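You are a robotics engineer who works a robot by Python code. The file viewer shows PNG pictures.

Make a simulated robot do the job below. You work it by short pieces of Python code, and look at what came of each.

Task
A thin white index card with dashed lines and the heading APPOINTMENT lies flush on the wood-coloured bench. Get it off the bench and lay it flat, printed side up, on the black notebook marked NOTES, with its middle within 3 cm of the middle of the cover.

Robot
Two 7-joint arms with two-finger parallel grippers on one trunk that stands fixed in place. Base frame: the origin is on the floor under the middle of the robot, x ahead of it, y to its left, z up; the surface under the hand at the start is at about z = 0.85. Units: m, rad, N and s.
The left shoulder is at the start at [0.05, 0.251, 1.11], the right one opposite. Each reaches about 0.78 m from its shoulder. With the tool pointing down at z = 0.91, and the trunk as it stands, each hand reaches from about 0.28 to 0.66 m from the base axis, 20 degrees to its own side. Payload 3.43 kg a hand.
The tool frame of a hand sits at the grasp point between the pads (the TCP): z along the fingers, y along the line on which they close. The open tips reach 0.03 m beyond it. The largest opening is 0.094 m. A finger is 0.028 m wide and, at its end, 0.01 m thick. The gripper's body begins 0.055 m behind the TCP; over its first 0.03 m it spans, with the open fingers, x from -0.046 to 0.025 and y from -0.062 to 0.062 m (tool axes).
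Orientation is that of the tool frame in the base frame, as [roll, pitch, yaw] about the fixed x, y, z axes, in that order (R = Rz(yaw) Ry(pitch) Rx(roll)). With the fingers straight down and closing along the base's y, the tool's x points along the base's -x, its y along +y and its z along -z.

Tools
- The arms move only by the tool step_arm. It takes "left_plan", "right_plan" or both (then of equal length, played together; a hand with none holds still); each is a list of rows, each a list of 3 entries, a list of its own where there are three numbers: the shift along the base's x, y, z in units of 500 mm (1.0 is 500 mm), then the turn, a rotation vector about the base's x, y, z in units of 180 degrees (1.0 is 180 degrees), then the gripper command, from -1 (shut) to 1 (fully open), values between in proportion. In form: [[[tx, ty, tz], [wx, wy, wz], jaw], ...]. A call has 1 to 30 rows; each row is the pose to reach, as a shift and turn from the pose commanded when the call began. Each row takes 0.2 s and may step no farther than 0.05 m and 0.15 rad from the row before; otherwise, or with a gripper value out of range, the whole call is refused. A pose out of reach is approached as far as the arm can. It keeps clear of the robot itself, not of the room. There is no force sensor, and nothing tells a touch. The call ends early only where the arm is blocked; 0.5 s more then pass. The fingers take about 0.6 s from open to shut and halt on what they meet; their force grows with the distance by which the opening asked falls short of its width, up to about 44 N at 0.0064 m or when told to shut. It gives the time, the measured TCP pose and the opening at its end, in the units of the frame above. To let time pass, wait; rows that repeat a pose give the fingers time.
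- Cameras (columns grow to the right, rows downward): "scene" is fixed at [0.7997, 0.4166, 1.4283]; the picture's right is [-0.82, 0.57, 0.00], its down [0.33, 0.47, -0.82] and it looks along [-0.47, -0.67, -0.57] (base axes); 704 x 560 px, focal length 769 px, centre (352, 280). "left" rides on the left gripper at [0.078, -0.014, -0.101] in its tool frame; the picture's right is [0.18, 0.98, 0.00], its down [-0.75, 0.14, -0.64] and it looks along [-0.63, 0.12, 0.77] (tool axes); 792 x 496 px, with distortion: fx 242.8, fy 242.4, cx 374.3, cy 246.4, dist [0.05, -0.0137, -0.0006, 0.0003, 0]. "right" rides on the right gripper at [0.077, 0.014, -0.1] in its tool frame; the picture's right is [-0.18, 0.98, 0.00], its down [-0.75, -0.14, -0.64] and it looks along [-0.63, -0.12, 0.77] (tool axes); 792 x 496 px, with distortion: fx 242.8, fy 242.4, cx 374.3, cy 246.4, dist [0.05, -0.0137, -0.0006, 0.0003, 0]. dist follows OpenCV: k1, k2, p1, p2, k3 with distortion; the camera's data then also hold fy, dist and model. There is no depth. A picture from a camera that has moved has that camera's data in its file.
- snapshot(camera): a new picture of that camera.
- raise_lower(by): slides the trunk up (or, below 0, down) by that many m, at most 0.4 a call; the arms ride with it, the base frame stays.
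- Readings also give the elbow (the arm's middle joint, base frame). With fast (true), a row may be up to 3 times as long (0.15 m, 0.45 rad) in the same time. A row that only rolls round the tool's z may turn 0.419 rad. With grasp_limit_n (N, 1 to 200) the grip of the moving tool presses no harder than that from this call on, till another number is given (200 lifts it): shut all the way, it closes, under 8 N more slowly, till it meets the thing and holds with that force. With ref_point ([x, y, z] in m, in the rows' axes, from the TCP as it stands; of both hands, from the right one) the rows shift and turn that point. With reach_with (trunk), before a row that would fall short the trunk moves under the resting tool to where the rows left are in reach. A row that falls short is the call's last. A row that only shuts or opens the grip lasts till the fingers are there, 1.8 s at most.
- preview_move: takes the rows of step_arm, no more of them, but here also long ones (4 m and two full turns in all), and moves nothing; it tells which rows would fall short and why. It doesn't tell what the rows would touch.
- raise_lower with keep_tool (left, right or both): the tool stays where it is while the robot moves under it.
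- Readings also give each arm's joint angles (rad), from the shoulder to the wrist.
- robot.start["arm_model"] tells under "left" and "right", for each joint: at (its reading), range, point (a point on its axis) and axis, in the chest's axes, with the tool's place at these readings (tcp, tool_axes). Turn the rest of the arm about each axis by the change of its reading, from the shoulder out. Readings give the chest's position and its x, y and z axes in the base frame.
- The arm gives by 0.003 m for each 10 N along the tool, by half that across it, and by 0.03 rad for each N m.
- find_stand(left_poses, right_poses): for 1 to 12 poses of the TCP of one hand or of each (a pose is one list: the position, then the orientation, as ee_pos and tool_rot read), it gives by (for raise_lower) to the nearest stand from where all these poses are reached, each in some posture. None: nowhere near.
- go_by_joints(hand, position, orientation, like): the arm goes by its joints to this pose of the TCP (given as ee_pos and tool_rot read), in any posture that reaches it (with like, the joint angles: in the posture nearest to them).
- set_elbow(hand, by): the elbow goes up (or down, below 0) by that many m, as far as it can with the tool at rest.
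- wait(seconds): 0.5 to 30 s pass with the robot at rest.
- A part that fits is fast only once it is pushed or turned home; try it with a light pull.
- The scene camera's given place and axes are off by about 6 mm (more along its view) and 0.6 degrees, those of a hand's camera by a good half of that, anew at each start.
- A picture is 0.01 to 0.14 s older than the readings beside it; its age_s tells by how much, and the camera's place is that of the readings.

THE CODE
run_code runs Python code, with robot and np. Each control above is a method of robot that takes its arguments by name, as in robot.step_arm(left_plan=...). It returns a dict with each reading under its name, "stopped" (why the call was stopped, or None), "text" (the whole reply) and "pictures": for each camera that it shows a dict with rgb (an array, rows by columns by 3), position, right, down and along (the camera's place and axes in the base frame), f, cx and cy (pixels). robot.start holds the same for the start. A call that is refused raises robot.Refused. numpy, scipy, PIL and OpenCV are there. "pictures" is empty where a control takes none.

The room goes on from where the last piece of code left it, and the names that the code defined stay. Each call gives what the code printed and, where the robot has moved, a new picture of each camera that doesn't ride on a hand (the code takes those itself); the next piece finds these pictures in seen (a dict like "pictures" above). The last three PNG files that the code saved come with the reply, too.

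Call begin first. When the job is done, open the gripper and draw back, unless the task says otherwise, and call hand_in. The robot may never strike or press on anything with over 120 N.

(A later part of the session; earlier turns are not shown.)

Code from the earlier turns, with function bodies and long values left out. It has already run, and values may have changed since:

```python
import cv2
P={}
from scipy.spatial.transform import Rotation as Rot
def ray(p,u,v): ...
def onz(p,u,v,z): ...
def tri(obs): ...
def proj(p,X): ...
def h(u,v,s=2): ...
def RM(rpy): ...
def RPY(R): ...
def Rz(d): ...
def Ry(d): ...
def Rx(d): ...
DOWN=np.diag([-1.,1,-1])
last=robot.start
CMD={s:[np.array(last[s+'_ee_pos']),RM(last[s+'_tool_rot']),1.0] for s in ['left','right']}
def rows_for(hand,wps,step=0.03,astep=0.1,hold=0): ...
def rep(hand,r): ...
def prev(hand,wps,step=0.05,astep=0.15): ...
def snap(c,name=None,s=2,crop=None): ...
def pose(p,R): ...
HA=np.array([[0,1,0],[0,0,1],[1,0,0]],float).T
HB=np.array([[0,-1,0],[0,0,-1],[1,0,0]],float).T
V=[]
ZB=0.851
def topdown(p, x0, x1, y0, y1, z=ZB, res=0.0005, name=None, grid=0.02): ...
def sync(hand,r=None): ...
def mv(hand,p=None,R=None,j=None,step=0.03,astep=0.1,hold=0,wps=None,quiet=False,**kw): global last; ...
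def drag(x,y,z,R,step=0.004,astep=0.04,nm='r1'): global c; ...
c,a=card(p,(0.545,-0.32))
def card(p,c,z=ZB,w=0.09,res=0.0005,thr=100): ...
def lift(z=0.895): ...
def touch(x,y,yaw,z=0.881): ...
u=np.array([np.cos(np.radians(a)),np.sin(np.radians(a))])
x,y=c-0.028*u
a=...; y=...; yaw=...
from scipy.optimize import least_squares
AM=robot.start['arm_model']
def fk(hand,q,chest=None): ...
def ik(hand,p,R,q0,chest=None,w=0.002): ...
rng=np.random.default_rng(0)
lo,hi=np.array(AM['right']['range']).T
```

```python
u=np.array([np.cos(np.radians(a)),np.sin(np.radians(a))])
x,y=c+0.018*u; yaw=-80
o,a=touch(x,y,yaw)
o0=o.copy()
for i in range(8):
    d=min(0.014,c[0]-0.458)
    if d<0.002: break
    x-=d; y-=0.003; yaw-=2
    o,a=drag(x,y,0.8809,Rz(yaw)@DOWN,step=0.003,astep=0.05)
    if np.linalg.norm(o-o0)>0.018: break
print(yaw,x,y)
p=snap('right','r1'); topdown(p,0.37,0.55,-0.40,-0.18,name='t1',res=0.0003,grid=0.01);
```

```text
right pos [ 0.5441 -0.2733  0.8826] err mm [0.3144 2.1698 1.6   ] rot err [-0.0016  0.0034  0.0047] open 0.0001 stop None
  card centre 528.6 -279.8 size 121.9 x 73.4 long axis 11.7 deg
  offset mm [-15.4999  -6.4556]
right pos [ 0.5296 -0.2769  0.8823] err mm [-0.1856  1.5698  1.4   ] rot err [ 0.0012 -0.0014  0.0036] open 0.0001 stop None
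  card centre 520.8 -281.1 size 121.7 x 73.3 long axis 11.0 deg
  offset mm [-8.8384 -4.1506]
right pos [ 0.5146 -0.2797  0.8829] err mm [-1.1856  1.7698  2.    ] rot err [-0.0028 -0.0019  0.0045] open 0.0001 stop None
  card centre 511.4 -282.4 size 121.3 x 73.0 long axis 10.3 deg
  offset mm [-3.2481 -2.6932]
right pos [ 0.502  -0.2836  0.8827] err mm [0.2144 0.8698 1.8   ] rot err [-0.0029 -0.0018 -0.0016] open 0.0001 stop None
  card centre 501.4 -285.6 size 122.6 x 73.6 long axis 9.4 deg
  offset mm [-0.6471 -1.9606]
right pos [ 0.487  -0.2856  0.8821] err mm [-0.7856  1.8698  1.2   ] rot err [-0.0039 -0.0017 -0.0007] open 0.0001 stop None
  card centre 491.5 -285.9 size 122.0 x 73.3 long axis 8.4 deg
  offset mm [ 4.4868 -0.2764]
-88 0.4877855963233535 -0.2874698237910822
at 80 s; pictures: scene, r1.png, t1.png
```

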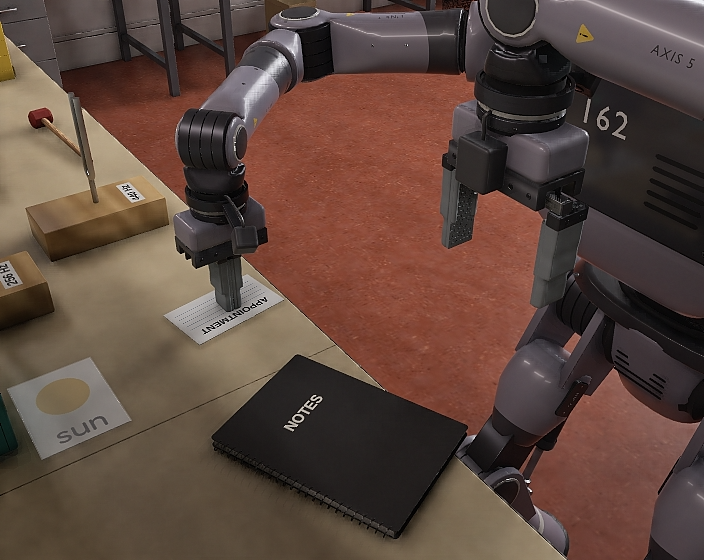

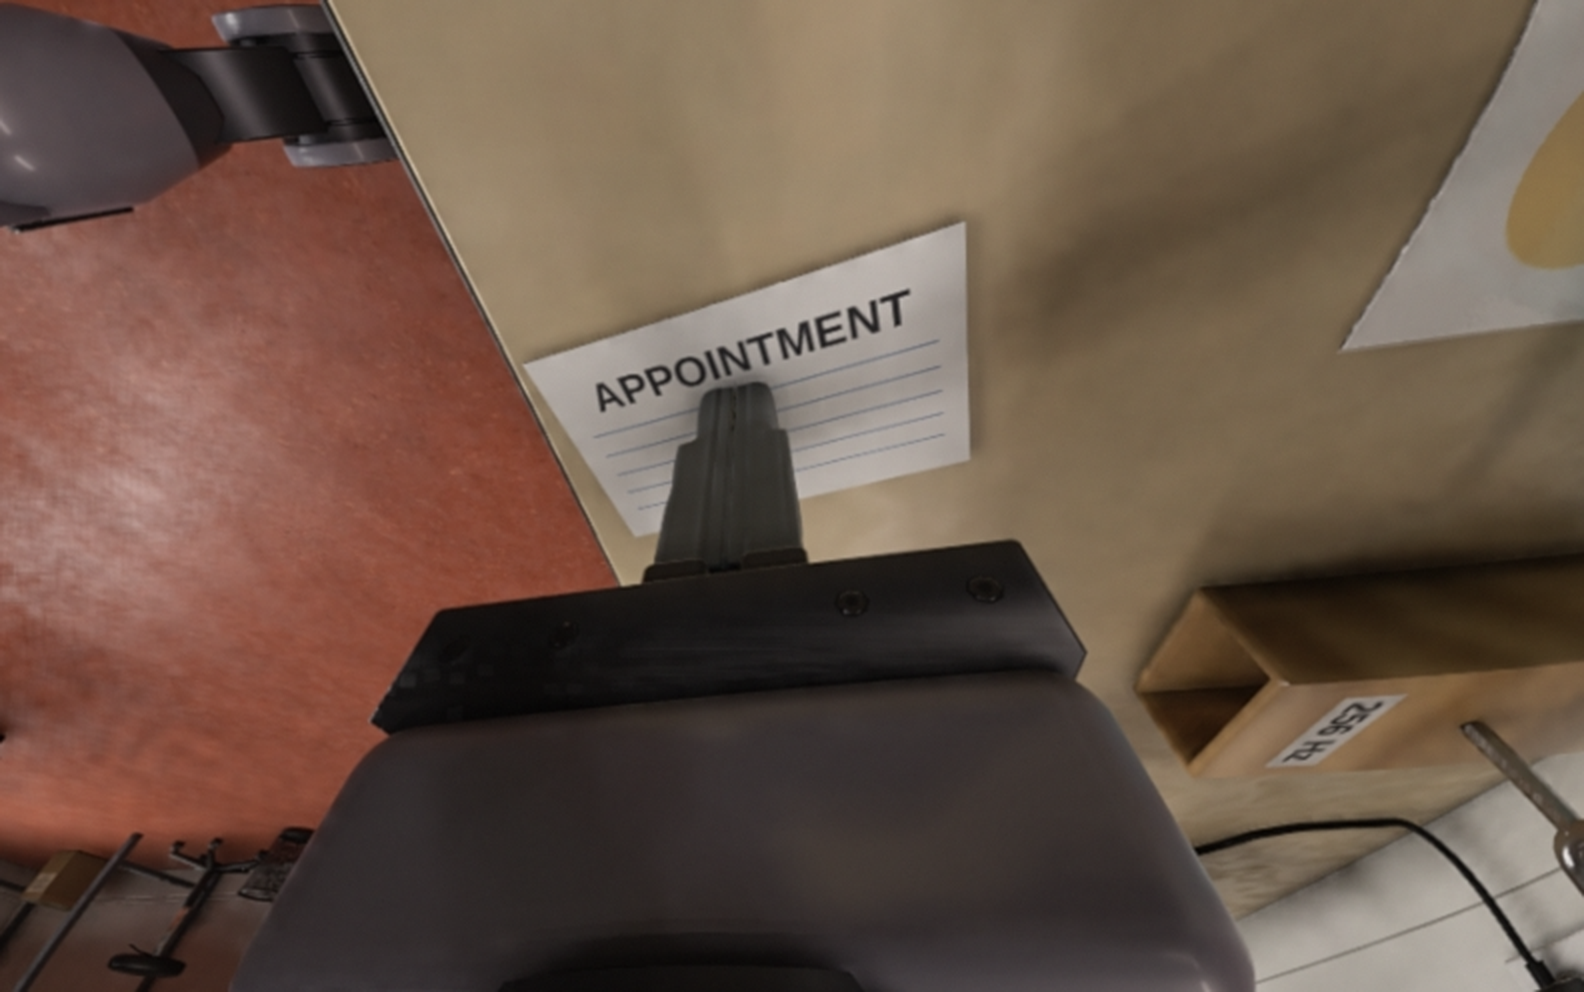

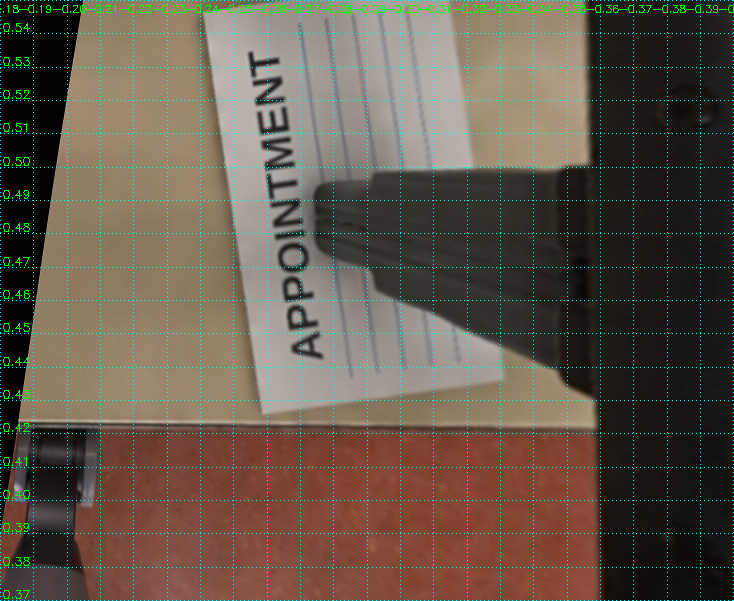

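```python
lift()
u=np.array([np.cos(np.radians(a)),np.sin(np.radians(a))])
x,y=c+0.030*u; yaw=-80
o,a=touch(x,y,yaw)
o0=o.copy()
for i in range(8):
    d=min(0.012,(c[0]-0.452)*1.1)
    if d<0.002: break
    x-=d; y-=0.002; yaw-=2
    o,a=drag(x,y,0.881,Rz(yaw)@DOWN,step=0.003,astep=0.05)
    if np.linalg.norm(o-o0)>0.028: break
print(yaw,x,y)
p=snap('right','r1'); topdown(p,0.37,0.55,-0.40,-0.18,name='t1',res=0.0003,grid=0.01);
```

```text
right pos [ 0.5215 -0.2793  0.8832] err mm [0.3349 2.1944 2.2   ] rot err [-0.0014  0.0024 -0.0003] open 0.0001 stop None
  card centre 492.8 -285.9 size 121.4 x 73.0 long axis 8.4 deg
  offset mm [-28.6723  -6.6368]
right pos [ 0.5098 -0.2816  0.8817] err mm [0.6349 1.8944 0.7   ] rot err [ 0.0005 -0.0036  0.0026] open 0.0001 stop None
  card centre 483.1 -289.3 size 122.5 x 73.4 long axis 7.8 deg
  offset mm [-26.6543  -7.6684]
right pos [ 0.4977 -0.2843  0.8818] err mm [0.5349 1.1944 0.8   ] rot err [-0.0034 -0.006   0.0055] open 0.0001 stop None
  card centre 475.4 -289.7 size 122.7 x 74.0 long axis 6.8 deg
  offset mm [-22.2671  -5.3807]
right pos [ 0.485  -0.2844  0.8829] err mm [-0.1651  3.0944  1.9   ] rot err [-0.0018 -0.0027  0.0064] open 0.0001 stop None
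  card centre 464.1 -289.3 size 121.0 x 73.2 long axis 5.7 deg
  offset mm [-20.9062  -4.8896]
right pos [ 0.4734 -0.2887  0.8834] err mm [0.2349 0.7944 2.4   ] rot err [-0.0009 -0.0026  0.0053] open 0.0001 stop None
  card centre 454.0 -291.0 size 121.4 x 73.3 long axis 4.3 deg
  offset mm [-19.4159  -2.2807]
right pos [ 0.4703 -0.2904  0.8833] err mm [-0.6825  1.0944  2.3   ] rot err [ 0.     -0.0036  0.0012] open 0.0001 stop None
  card centre 450.9 -292.9 size 121.7 x 73.5 long axis 3.3 deg
  offset mm [-19.3814  -2.4937]
-90 0.4709825117735118 -0.29149441295406825
at 90 s; pictures: scene, r1.png, t1.png
```

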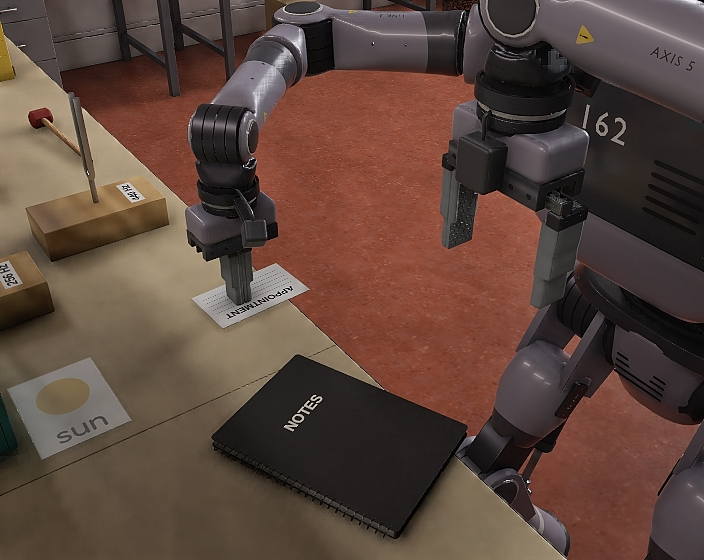

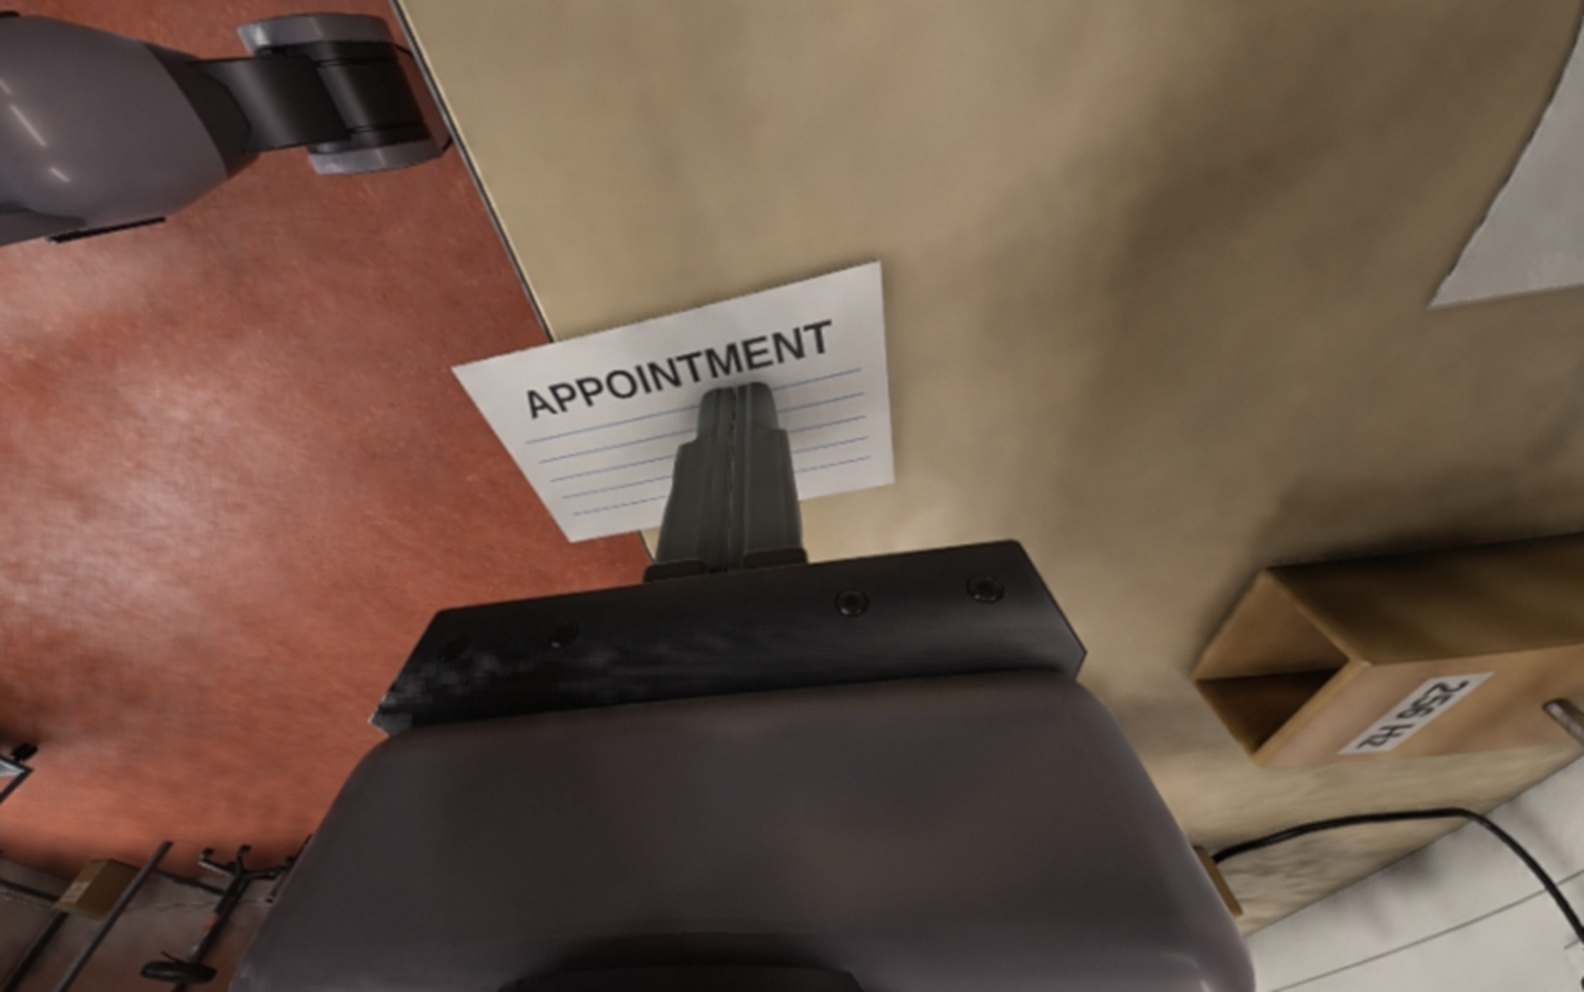

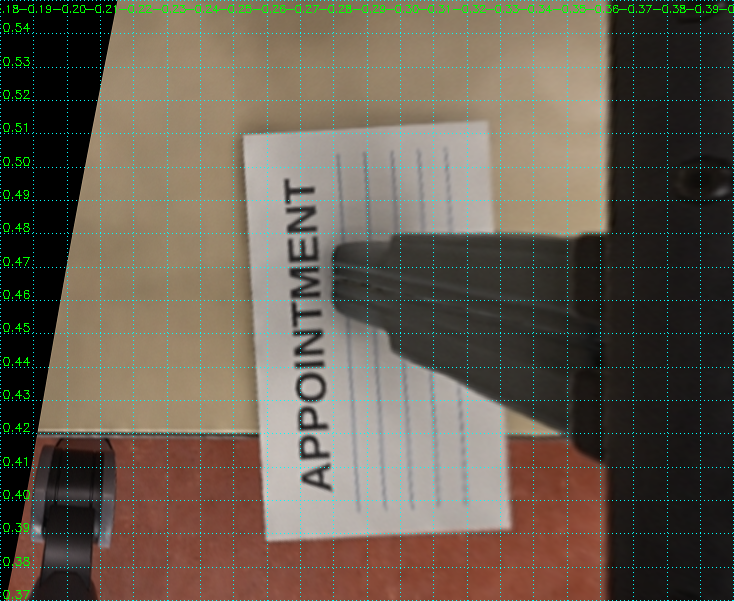

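```python
lift(0.92)
p=snap('right','r1'); c,a=card(p,c); cardpos=(c.copy(),a)
mv('left',[0.38,0.25,1.10],DOWN)
N=[]
mv('right',[0.47,-0.20,0.98],Rz(-40)@DOWN)
mv('right',[0.53,-0.05,1.0],Rz(0)@DOWN,hold=1); N.append(snap('right','r1'))
mv('right',[0.56,-0.03,0.95],Rz(20)@DOWN,hold=1); N.append(snap('right','r2'))
mv('right',[0.50,-0.12,0.96],Rz(-68)@DOWN,hold=1,astep=0.14); N.append(snap('right','r3'))
```

```text
card centre 451.5 -295.0 size 122.6 x 74.0 long axis 3.4 deg
left pos [0.378  0.2499 1.1003] err mm [-2.  -0.1  0.3] rot err [-0.0026 -0.      0.0006] open 0.0938 stop None
right pos [ 0.4688 -0.1979  0.98  ] err mm [-1.2  2.1  0. ] rot err [-0.0028 -0.0042  0.0045] open 0.0001 stop None
right pos [ 0.528  -0.0484  1.0014] err mm [-2.   1.6  1.4] rot err [-0.0016 -0.001   0.0016] open 0.0001 stop None
right pos [ 0.5586 -0.0269  0.9492] err mm [-1.4  3.1 -0.8] rot err [0.0012 0.0015 0.0055] open 0.0001 stop None
right pos [ 0.5012 -0.1181  0.9614] err mm [1.2 1.9 1.4] rot err [-0.0027 -0.0039 -0.0018] open 0.0001 stop None
at 102 s; pictures: scene, r1.png, r2.png, r3.png
```

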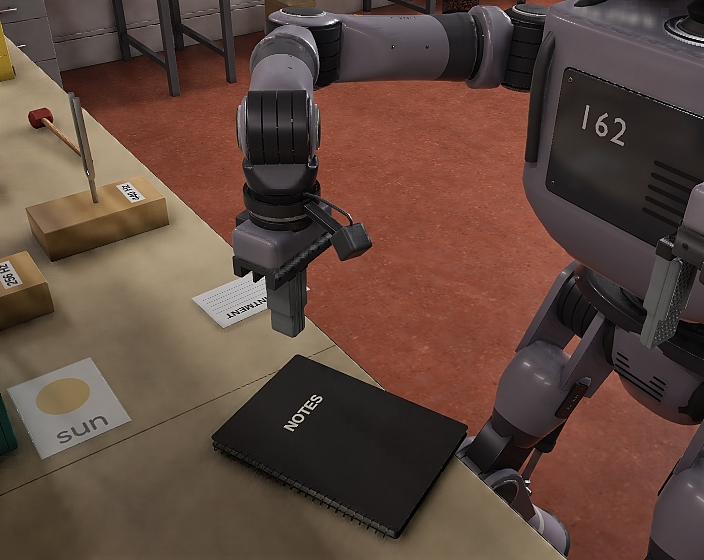

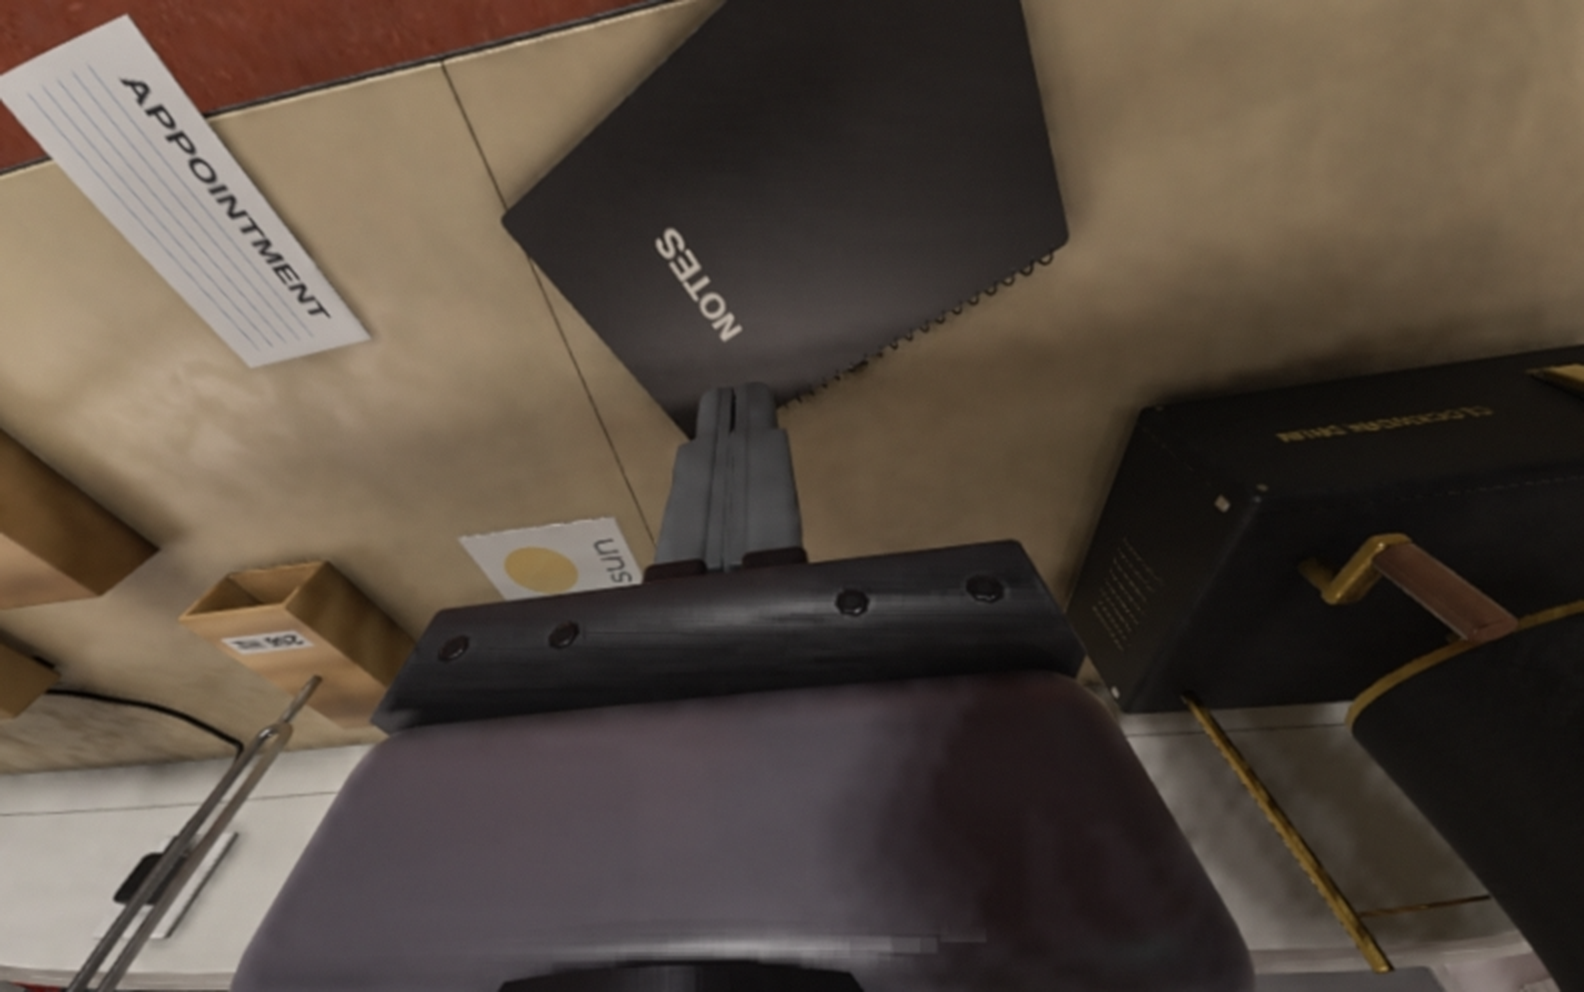

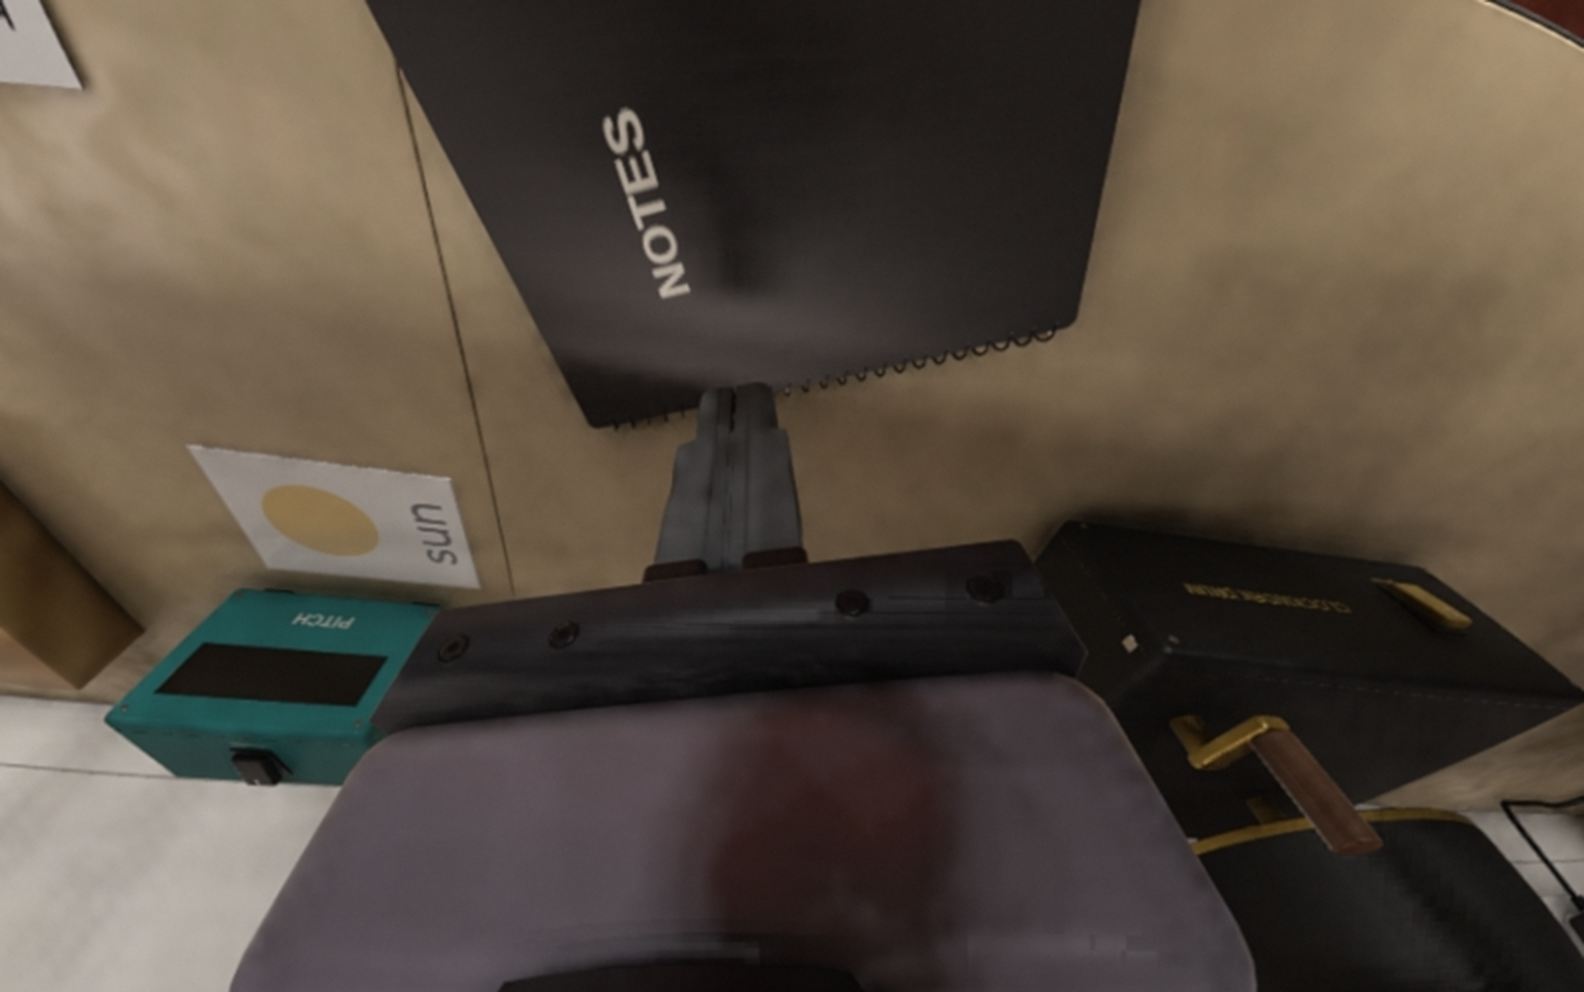

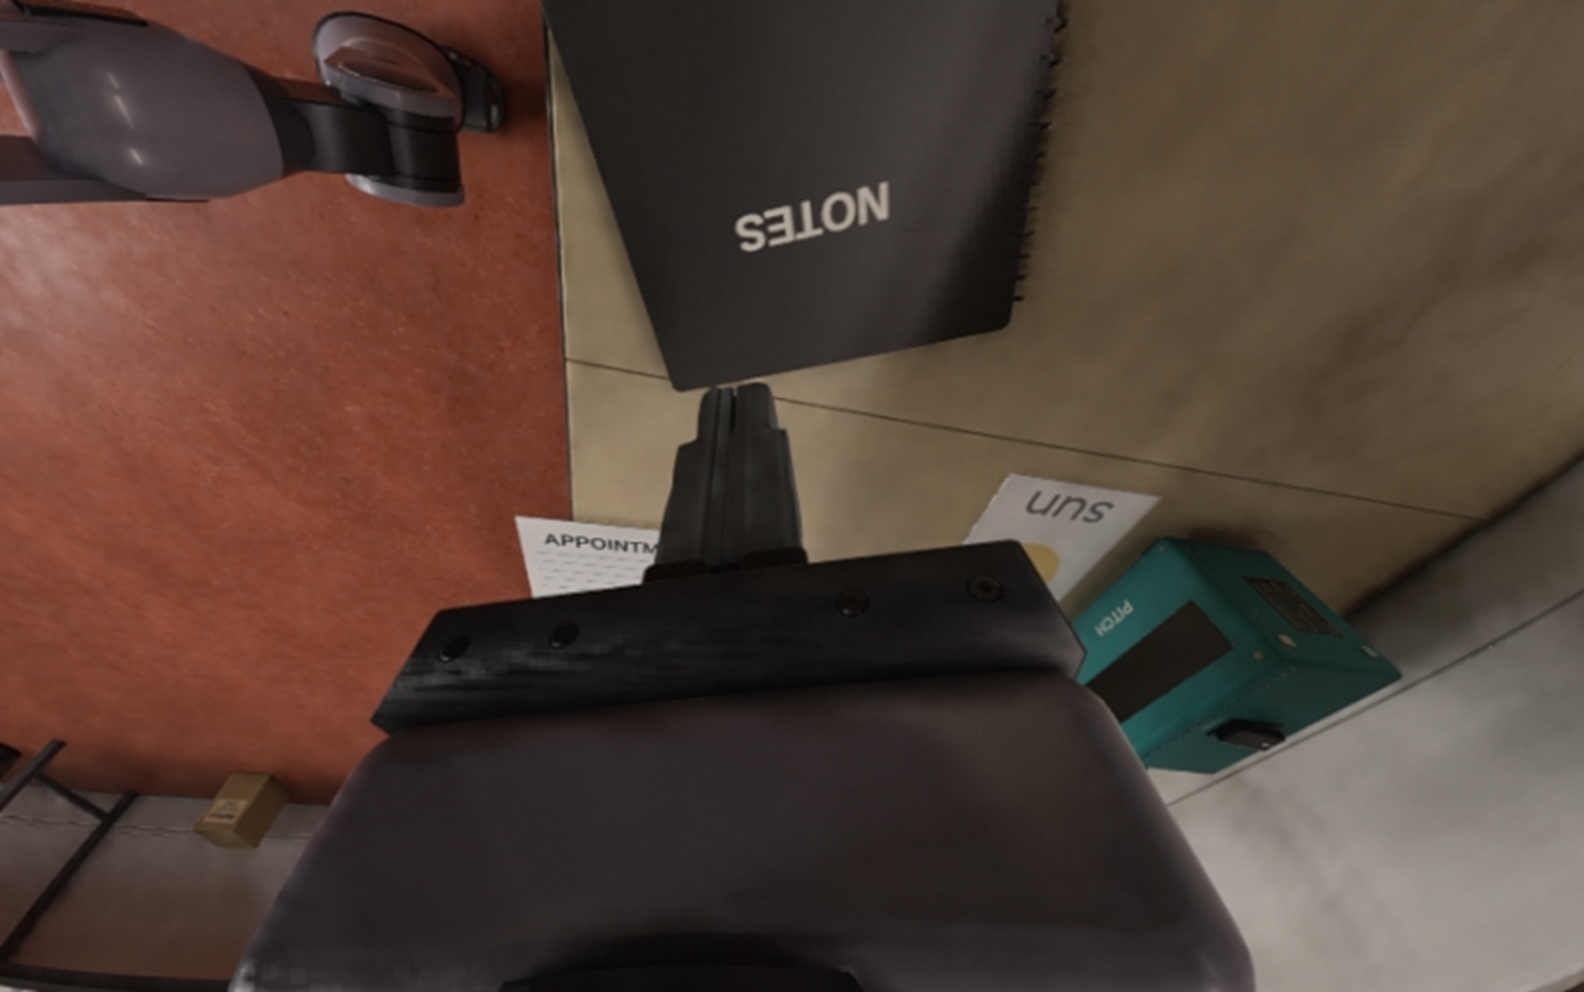

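```python
A_,e=tri([(P['right'],*h(1045,268)),(V[0],*h(1133,269)),(N[0],*h(500,217)),(N[2],*h(675,392))]);print(A_,e)
D_,e=tri([(V[0],*h(1172,493)),(V[1],*h(1351,423)),(V[2],*h(1539,314)),(N[1],*h(592,430)),(N[2],*h(1009,327))]);print(D_,e)
C_,e=tri([(P['right'],*h(1490,280)),(N[0],*h(1070,241)),(N[1],*h(1077,322))]);print(C_,e)
print(np.linalg.norm(A_-D_),np.linalg.norm(C_-D_),'centre',(A_+C_)/2, np.degrees(np.arctan2(*(D_-A_)[[1,0]])),np.degrees(np.arctan2(*(C_-D_)[[1,0]])))
print('card corner',tri([(N[0],*h(128,15)),(N[2],*h(515,516)),(p,*h(0,0))][:2]))
print('sun',tri([(N[0],*h(614,517)),(N[1],*h(450,477)),(N[2],*h(1012,474)),(V[1],*h(1105,520)),(V[2],*h(1184,465))]))
topdown(N[0],0.37,0.65,-0.20,0.14,z=0.862,name='t1',res=0.0004);
topdown(N[2],0.37,0.65,-0.20,0.14,z=0.862,name='t2',res=0.0004);
```

```text
[ 0.4775 -0.1534  0.8562] [0.0011 0.0014 0.0037 0.0045]
[ 0.6138 -0.0953  0.8561] [0.0015 0.0011 0.0004 0.0044 0.0053]
[0.5331 0.0962 0.8594] [0.0008 0.0012 0.0019]
0.14824824739821466 0.20784612872192323 centre [ 0.5053 -0.0286  0.8578] 23.066443052917975 112.85120770300973
card corner (array([ 0.4049, -0.2235,  0.8834]), array([0., 0.]))
sun (array([ 0.6655, -0.1722,  0.8462]), array([0.0023, 0.004 , 0.0058, 0.0017, 0.0002]))
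at 102 s; pictures: t1.png, t2.png
```

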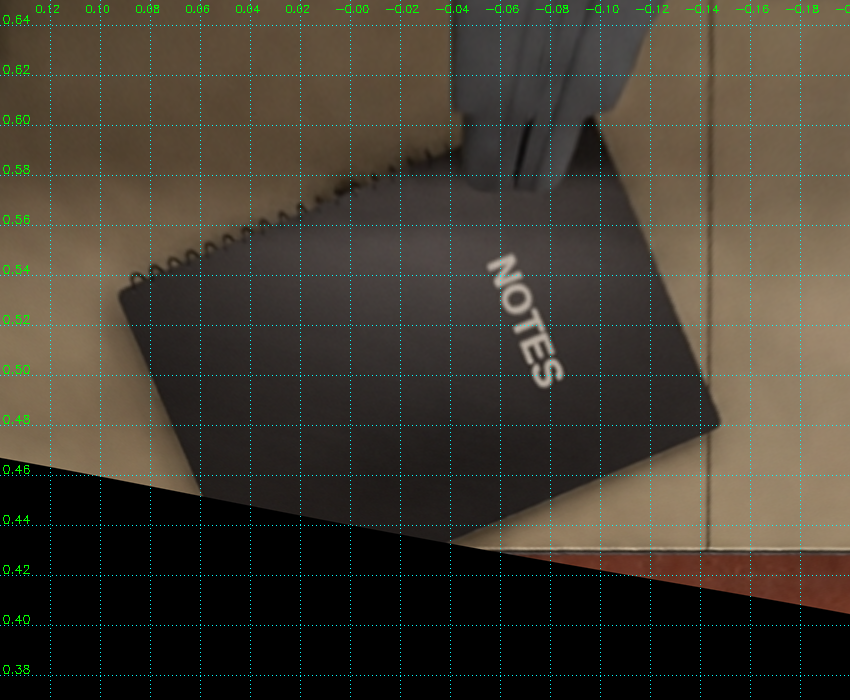

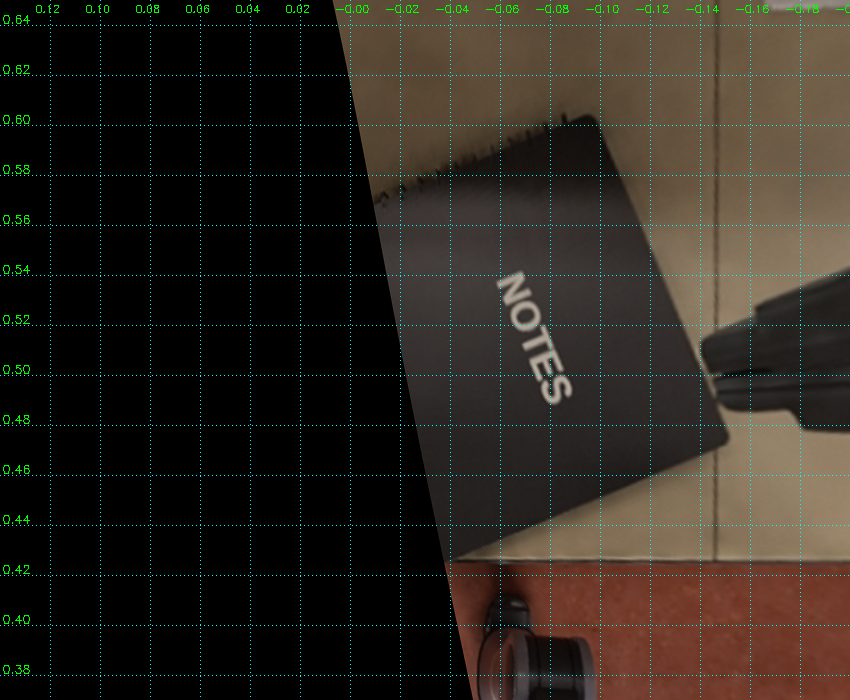

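```python
Rn=Rz(-68)@DOWN
mv('right',[0.50,-0.035,0.905],Rn,step=0.02,hold=1)
for z in np.arange(0.898,0.8845,-0.001):
    r=mv('right',[0.50,-0.035,z],Rn,step=0.003,hold=1,quiet=True)
    print('%.3f'%z,r['right_ee_pos'])
    if r['right_ee_pos'][2]-z>0.003: break
N.append(snap('right','r1'))
lift(0.97)
obs={
'c1':[(P['right'],836,413),(V[1],905,368),(V[2],932,231)],
'c2':[(P['right'],671,440),(V[1],623,414),(V[2],541,308)],
'c3':[(P['right'],843,492),(V[2],920,440)],
'sunA':[(N[0],614,517),(N[1],450,477),(N[2],1012,474),(V[1],1105,520),(V[2],1184,465),(P['right'],914,512)],
'sunB':[(N[0],459,537),(N[1],187,444),(P['right'],826,521)],
'sunC':[(N[1],480,588),(N[2],1163,497),(V[2],1121,604)],
'seam':[(P['right'],1056,162),(V[0],1162,117),(N[0],442,62),(N[2],567,359)],
'k1':[(N[0],128,15),(N[2],515,516)],
'A':[(P['right'],1045,268),(V[0],1133,269),(N[0],500,217),(N[2],675,392)],
'D':[(V[0],1172,493),(V[1],1351,423),(V[2],1539,314),(N[1],592,430),(N[2],1009,327)],
'C':[(P['right'],1490,280),(N[0],1070,241),(N[1],1077,322)]}
def cor(p,x):
    B=np.array([p['right'],p['down'],p['along']]).T
    B2=B@Rot.from_rotvec(x[3:6]).as_matrix()
    q=dict(p);q['position']=np.array(p['position'])+B@x[:3];q['right'],q['down'],q['along']=B2.T
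    return q
keys=list(obs)
X0=np.array([tri([(p_,*h(u_,v_)) for p_,u_,v_ in obs[k]])[0] for k in keys])
def res(x):
    X=x[6:].reshape(-1,3);out=[x[:3]/0.003,x[3:6]/0.006]
    for k,Xk in zip(keys,X):
        for p_,u_,v_ in obs[k]: out.append((proj(cor(p_,x),Xk)[0]-h(u_,v_))/1.0)
        if k[0] in 'csk': out.append([(Xk[2]-0.8515)/0.001])
    return np.concatenate(out)
s=least_squares(res,np.r_[np.zeros(6),X0.ravel()]);XC=s.x[:6]
print(XC,np.sqrt(np.mean(s.fun**2)))
PT=dict(zip(keys,s.x[6:].reshape(-1,3)))
for k in keys: print(k,PT[k])
```

```text
right pos [ 0.499  -0.0334  0.9049] err mm [-1.   1.6 -0.1] rot err [-0.0053 -0.0028  0.0012] open 0.0001 stop None
0.898 [0.4996, -0.0338, 0.8969]
0.897 [0.4996, -0.0337, 0.897]
0.896 [0.4996, -0.0331, 0.8966]
0.895 [0.4993, -0.034, 0.8956]
0.894 [0.5, -0.0351, 0.8951]
0.893 [0.4999, -0.0339, 0.894]
0.892 [0.4998, -0.0338, 0.8937]
0.891 [0.4998, -0.0338, 0.8937]
0.890 [0.4997, -0.0338, 0.8937]
[-0.0008  0.0024 -0.0089  0.0127  0.0072  0.0016] 2.9151627023118416
c1 [ 0.5518 -0.2747  0.8517]
c2 [ 0.5513 -0.4022  0.8519]
c3 [ 0.6284 -0.2746  0.8514]
sunA [ 0.6621 -0.1713  0.8511]
sunB [ 0.6604 -0.2873  0.8507]
sunC [ 0.7531 -0.168   0.8518]
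seam [ 0.4215 -0.1487  0.8508]
k1 [ 0.3899 -0.2551  0.8517]
A [ 0.4729 -0.1492  0.861 ]
D [ 0.6087 -0.0914  0.8637]
C [0.5244 0.0949 0.8723]
at 112 s; pictures: scene, r1.png
```

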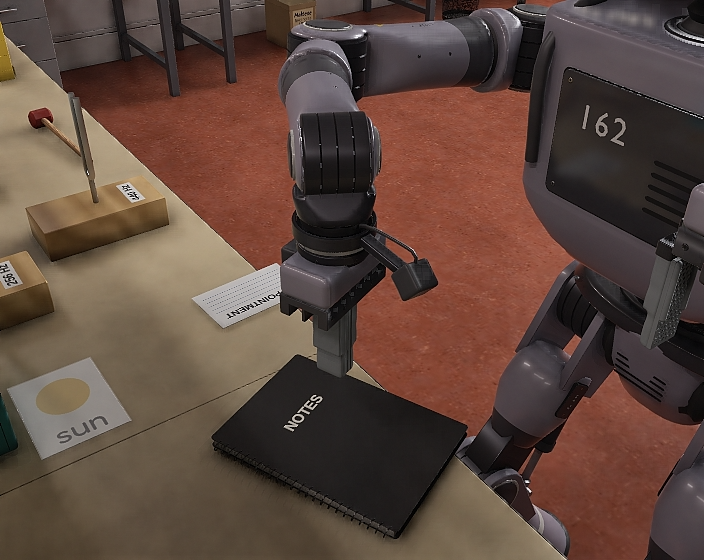

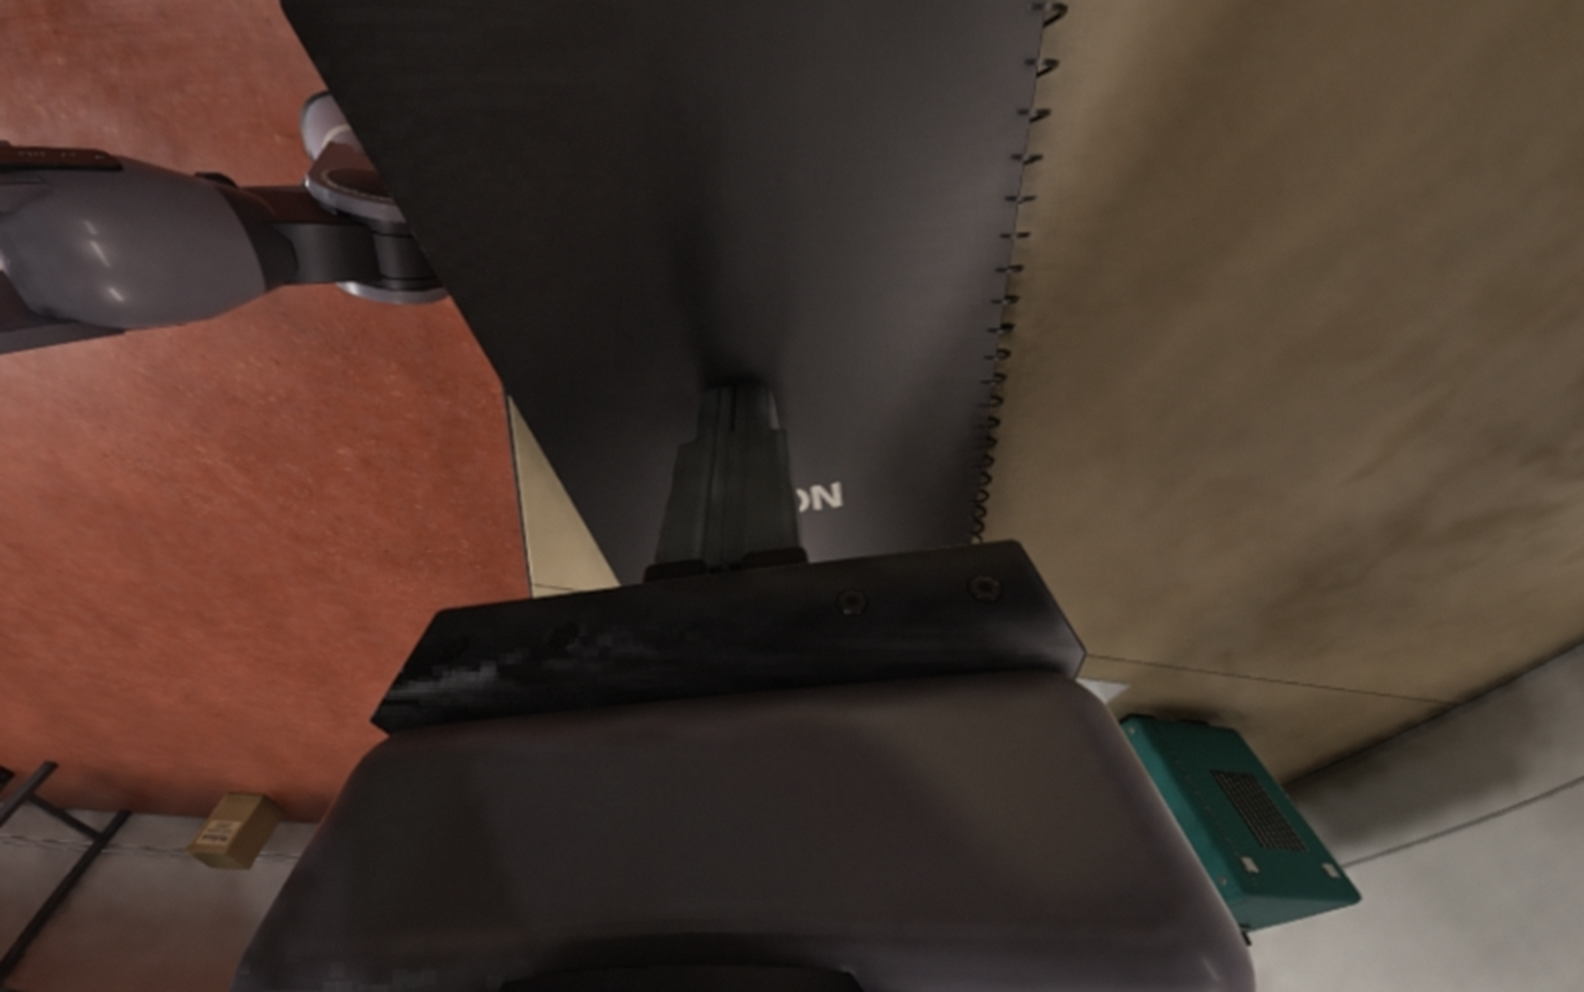

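```python
r=robot.raise_lower(by=0.08); last=r; print(r['text'])
for s_ in ['left','right']: sync(s_,r)
mv('right',[0.38,-0.30,1.06],Rn,j=-0.3,step=0.04)
HP=Rz(4)@HB
q,e,m=ik('right',np.array([0.34,-0.305,0.97]),HP,np.array([0.47,1.11,-1.67,1.86,-1.41,-1.21,0.83]));print(q,e,m)
r=robot.go_by_joints(hand='right',position=[0.34,-0.305,0.97],orientation=list(map(float,RPY(HP))),like=list(map(float,q))); last=r
print(r['text'])
CMD['right'][0]=np.array([0.34,-0.305,0.97]);CMD['right'][1]=HP; rep('right',r)
```

```text
clock: 113.2
left_ee_pos: [0.3783, 0.2492, 1.1809]
left_tool_rot: [-3.141, 0.0, -3.139]
left_opening: 0.0938
left_joint angles: [2.108, 0.911, -1.581, 1.871, 2.021, -1.861, 1.026]
left_elbow: [0.219, 0.4746, 1.2797]
right_ee_pos: [0.5009, -0.0332, 1.0487]
right_tool_rot: [3.141, 0.005, 1.956]
right_opening: 0.0001
right_joint angles: [1.669, 0.147, -1.511, 1.215, -1.511, 1.676, -0.881]
right_elbow: [0.3436, -0.2774, 1.2087]
trunk travel left (down, up): [-0.393, 0.038]
chest position: [0.0014, -0.0001, 1.1777]
chest axes: [[1.0, 0.0, -0.0002], [0.0, 1.0, 0.0], [0.0002, 0.0, 1.0]]
right pos [ 0.3772 -0.2989  1.0625] err mm [-2.8  1.1  2.5] rot err [0.003  0.0006 0.0022] open 0.0331 stop None
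[ 0.5077  1.4638 -1.6355  2.4365 -1.232  -1.273   0.5644] 6.090995277924676e-06 0.07674164792240923
clock: 119.5
left_ee_pos: [0.3772, 0.2488, 1.1806]
left_tool_rot: [-3.141, 0.0, -3.141]
left_opening: 0.0938
left_joint angles: [2.108, 0.909, -1.581, 1.869, 2.021, -1.861, 1.026]
left_elbow: [0.2219, 0.4738, 1.2811]
right_ee_pos: [0.3398, -0.3043, 0.9698]
right_tool_rot: [-1.574, 0.002, -1.5]
right_opening: 0.0331
right_joint angles: [0.468, 1.464, -1.59, 2.433, -1.229, -1.264, 0.565]
right_elbow: [0.0738, -0.5433, 1.1344]
trunk travel left (down, up): [-0.393, 0.038]
chest position: [0.0012, -0.0001, 1.1779]
chest axes: [[1.0, 0.0, 0.0], [0.0, 1.0, 0.0], [0.0, 0.0, 1.0]]
right pos [ 0.3398 -0.3043  0.9698] err mm [-0.2  0.7 -0.2] rot err [0.0018 0.0033 0.001 ] open 0.0331 stop None
at 120 s; pictures: scene
```

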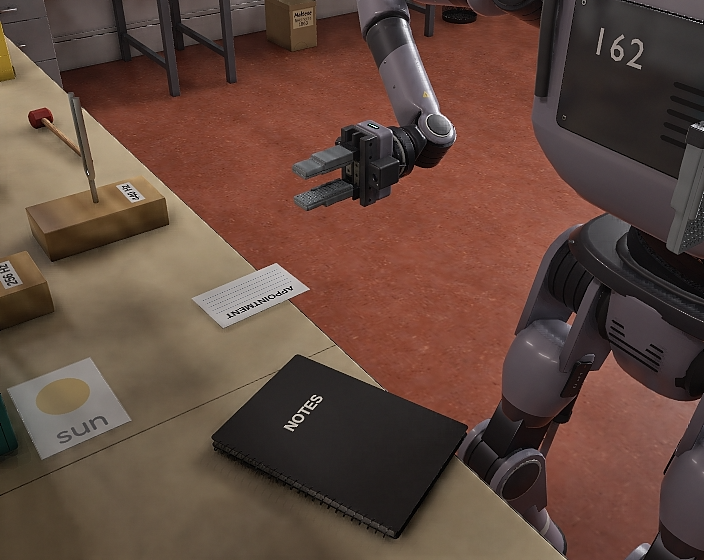

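```python
mv('right',[0.33,-0.298,0.90],HP,step=0.02,hold=1)
pa=snap('right','r1')
mv('right',[0.33,-0.298,0.852],HP,step=0.015,hold=1)
pb=snap('right','r2')
ps=snap('scene','s1',s=4,crop=(170,170,450,380))
print(last['text'])
```

```text
right pos [ 0.328  -0.299   0.8995] err mm [-2.  -1.  -0.5] rot err [ 0.0001 -0.0008  0.001 ] open 0.0331 stop None
right pos [ 0.329  -0.2977  0.8528] err mm [-1.   0.3  0.8] rot err [-0.0021  0.0011  0.001 ] open 0.0331 stop None
clock: 121.9
left_ee_pos: [0.3773, 0.2488, 1.1807]
left_tool_rot: [-3.141, 0.0, -3.141]
left_opening: 0.0938
left_joint angles: [2.108, 0.909, -1.581, 1.869, 2.021, -1.861, 1.026]
left_elbow: [0.2219, 0.4738, 1.2811]
right_ee_pos: [0.329, -0.2977, 0.8528]
right_tool_rot: [-1.572, -0.002, -1.5]
right_opening: 0.0331
right_joint angles: [0.328, 1.166, -1.641, 2.028, -1.396, -1.365, 0.703]
right_elbow: [0.0898, -0.5173, 1.0544]
right joints allow a turn about the tool's z of: [2.269, -3.665]
trunk travel left (down, up): [-0.393, 0.038]
chest position: [0.0012, -0.0001, 1.1779]
chest axes: [[1.0, 0.0, -0.0001], [0.0, 1.0, 0.0], [0.0001, 0.0, 1.0]]
at 122 s; pictures: scene, r1.png, r2.png, s1.png
```

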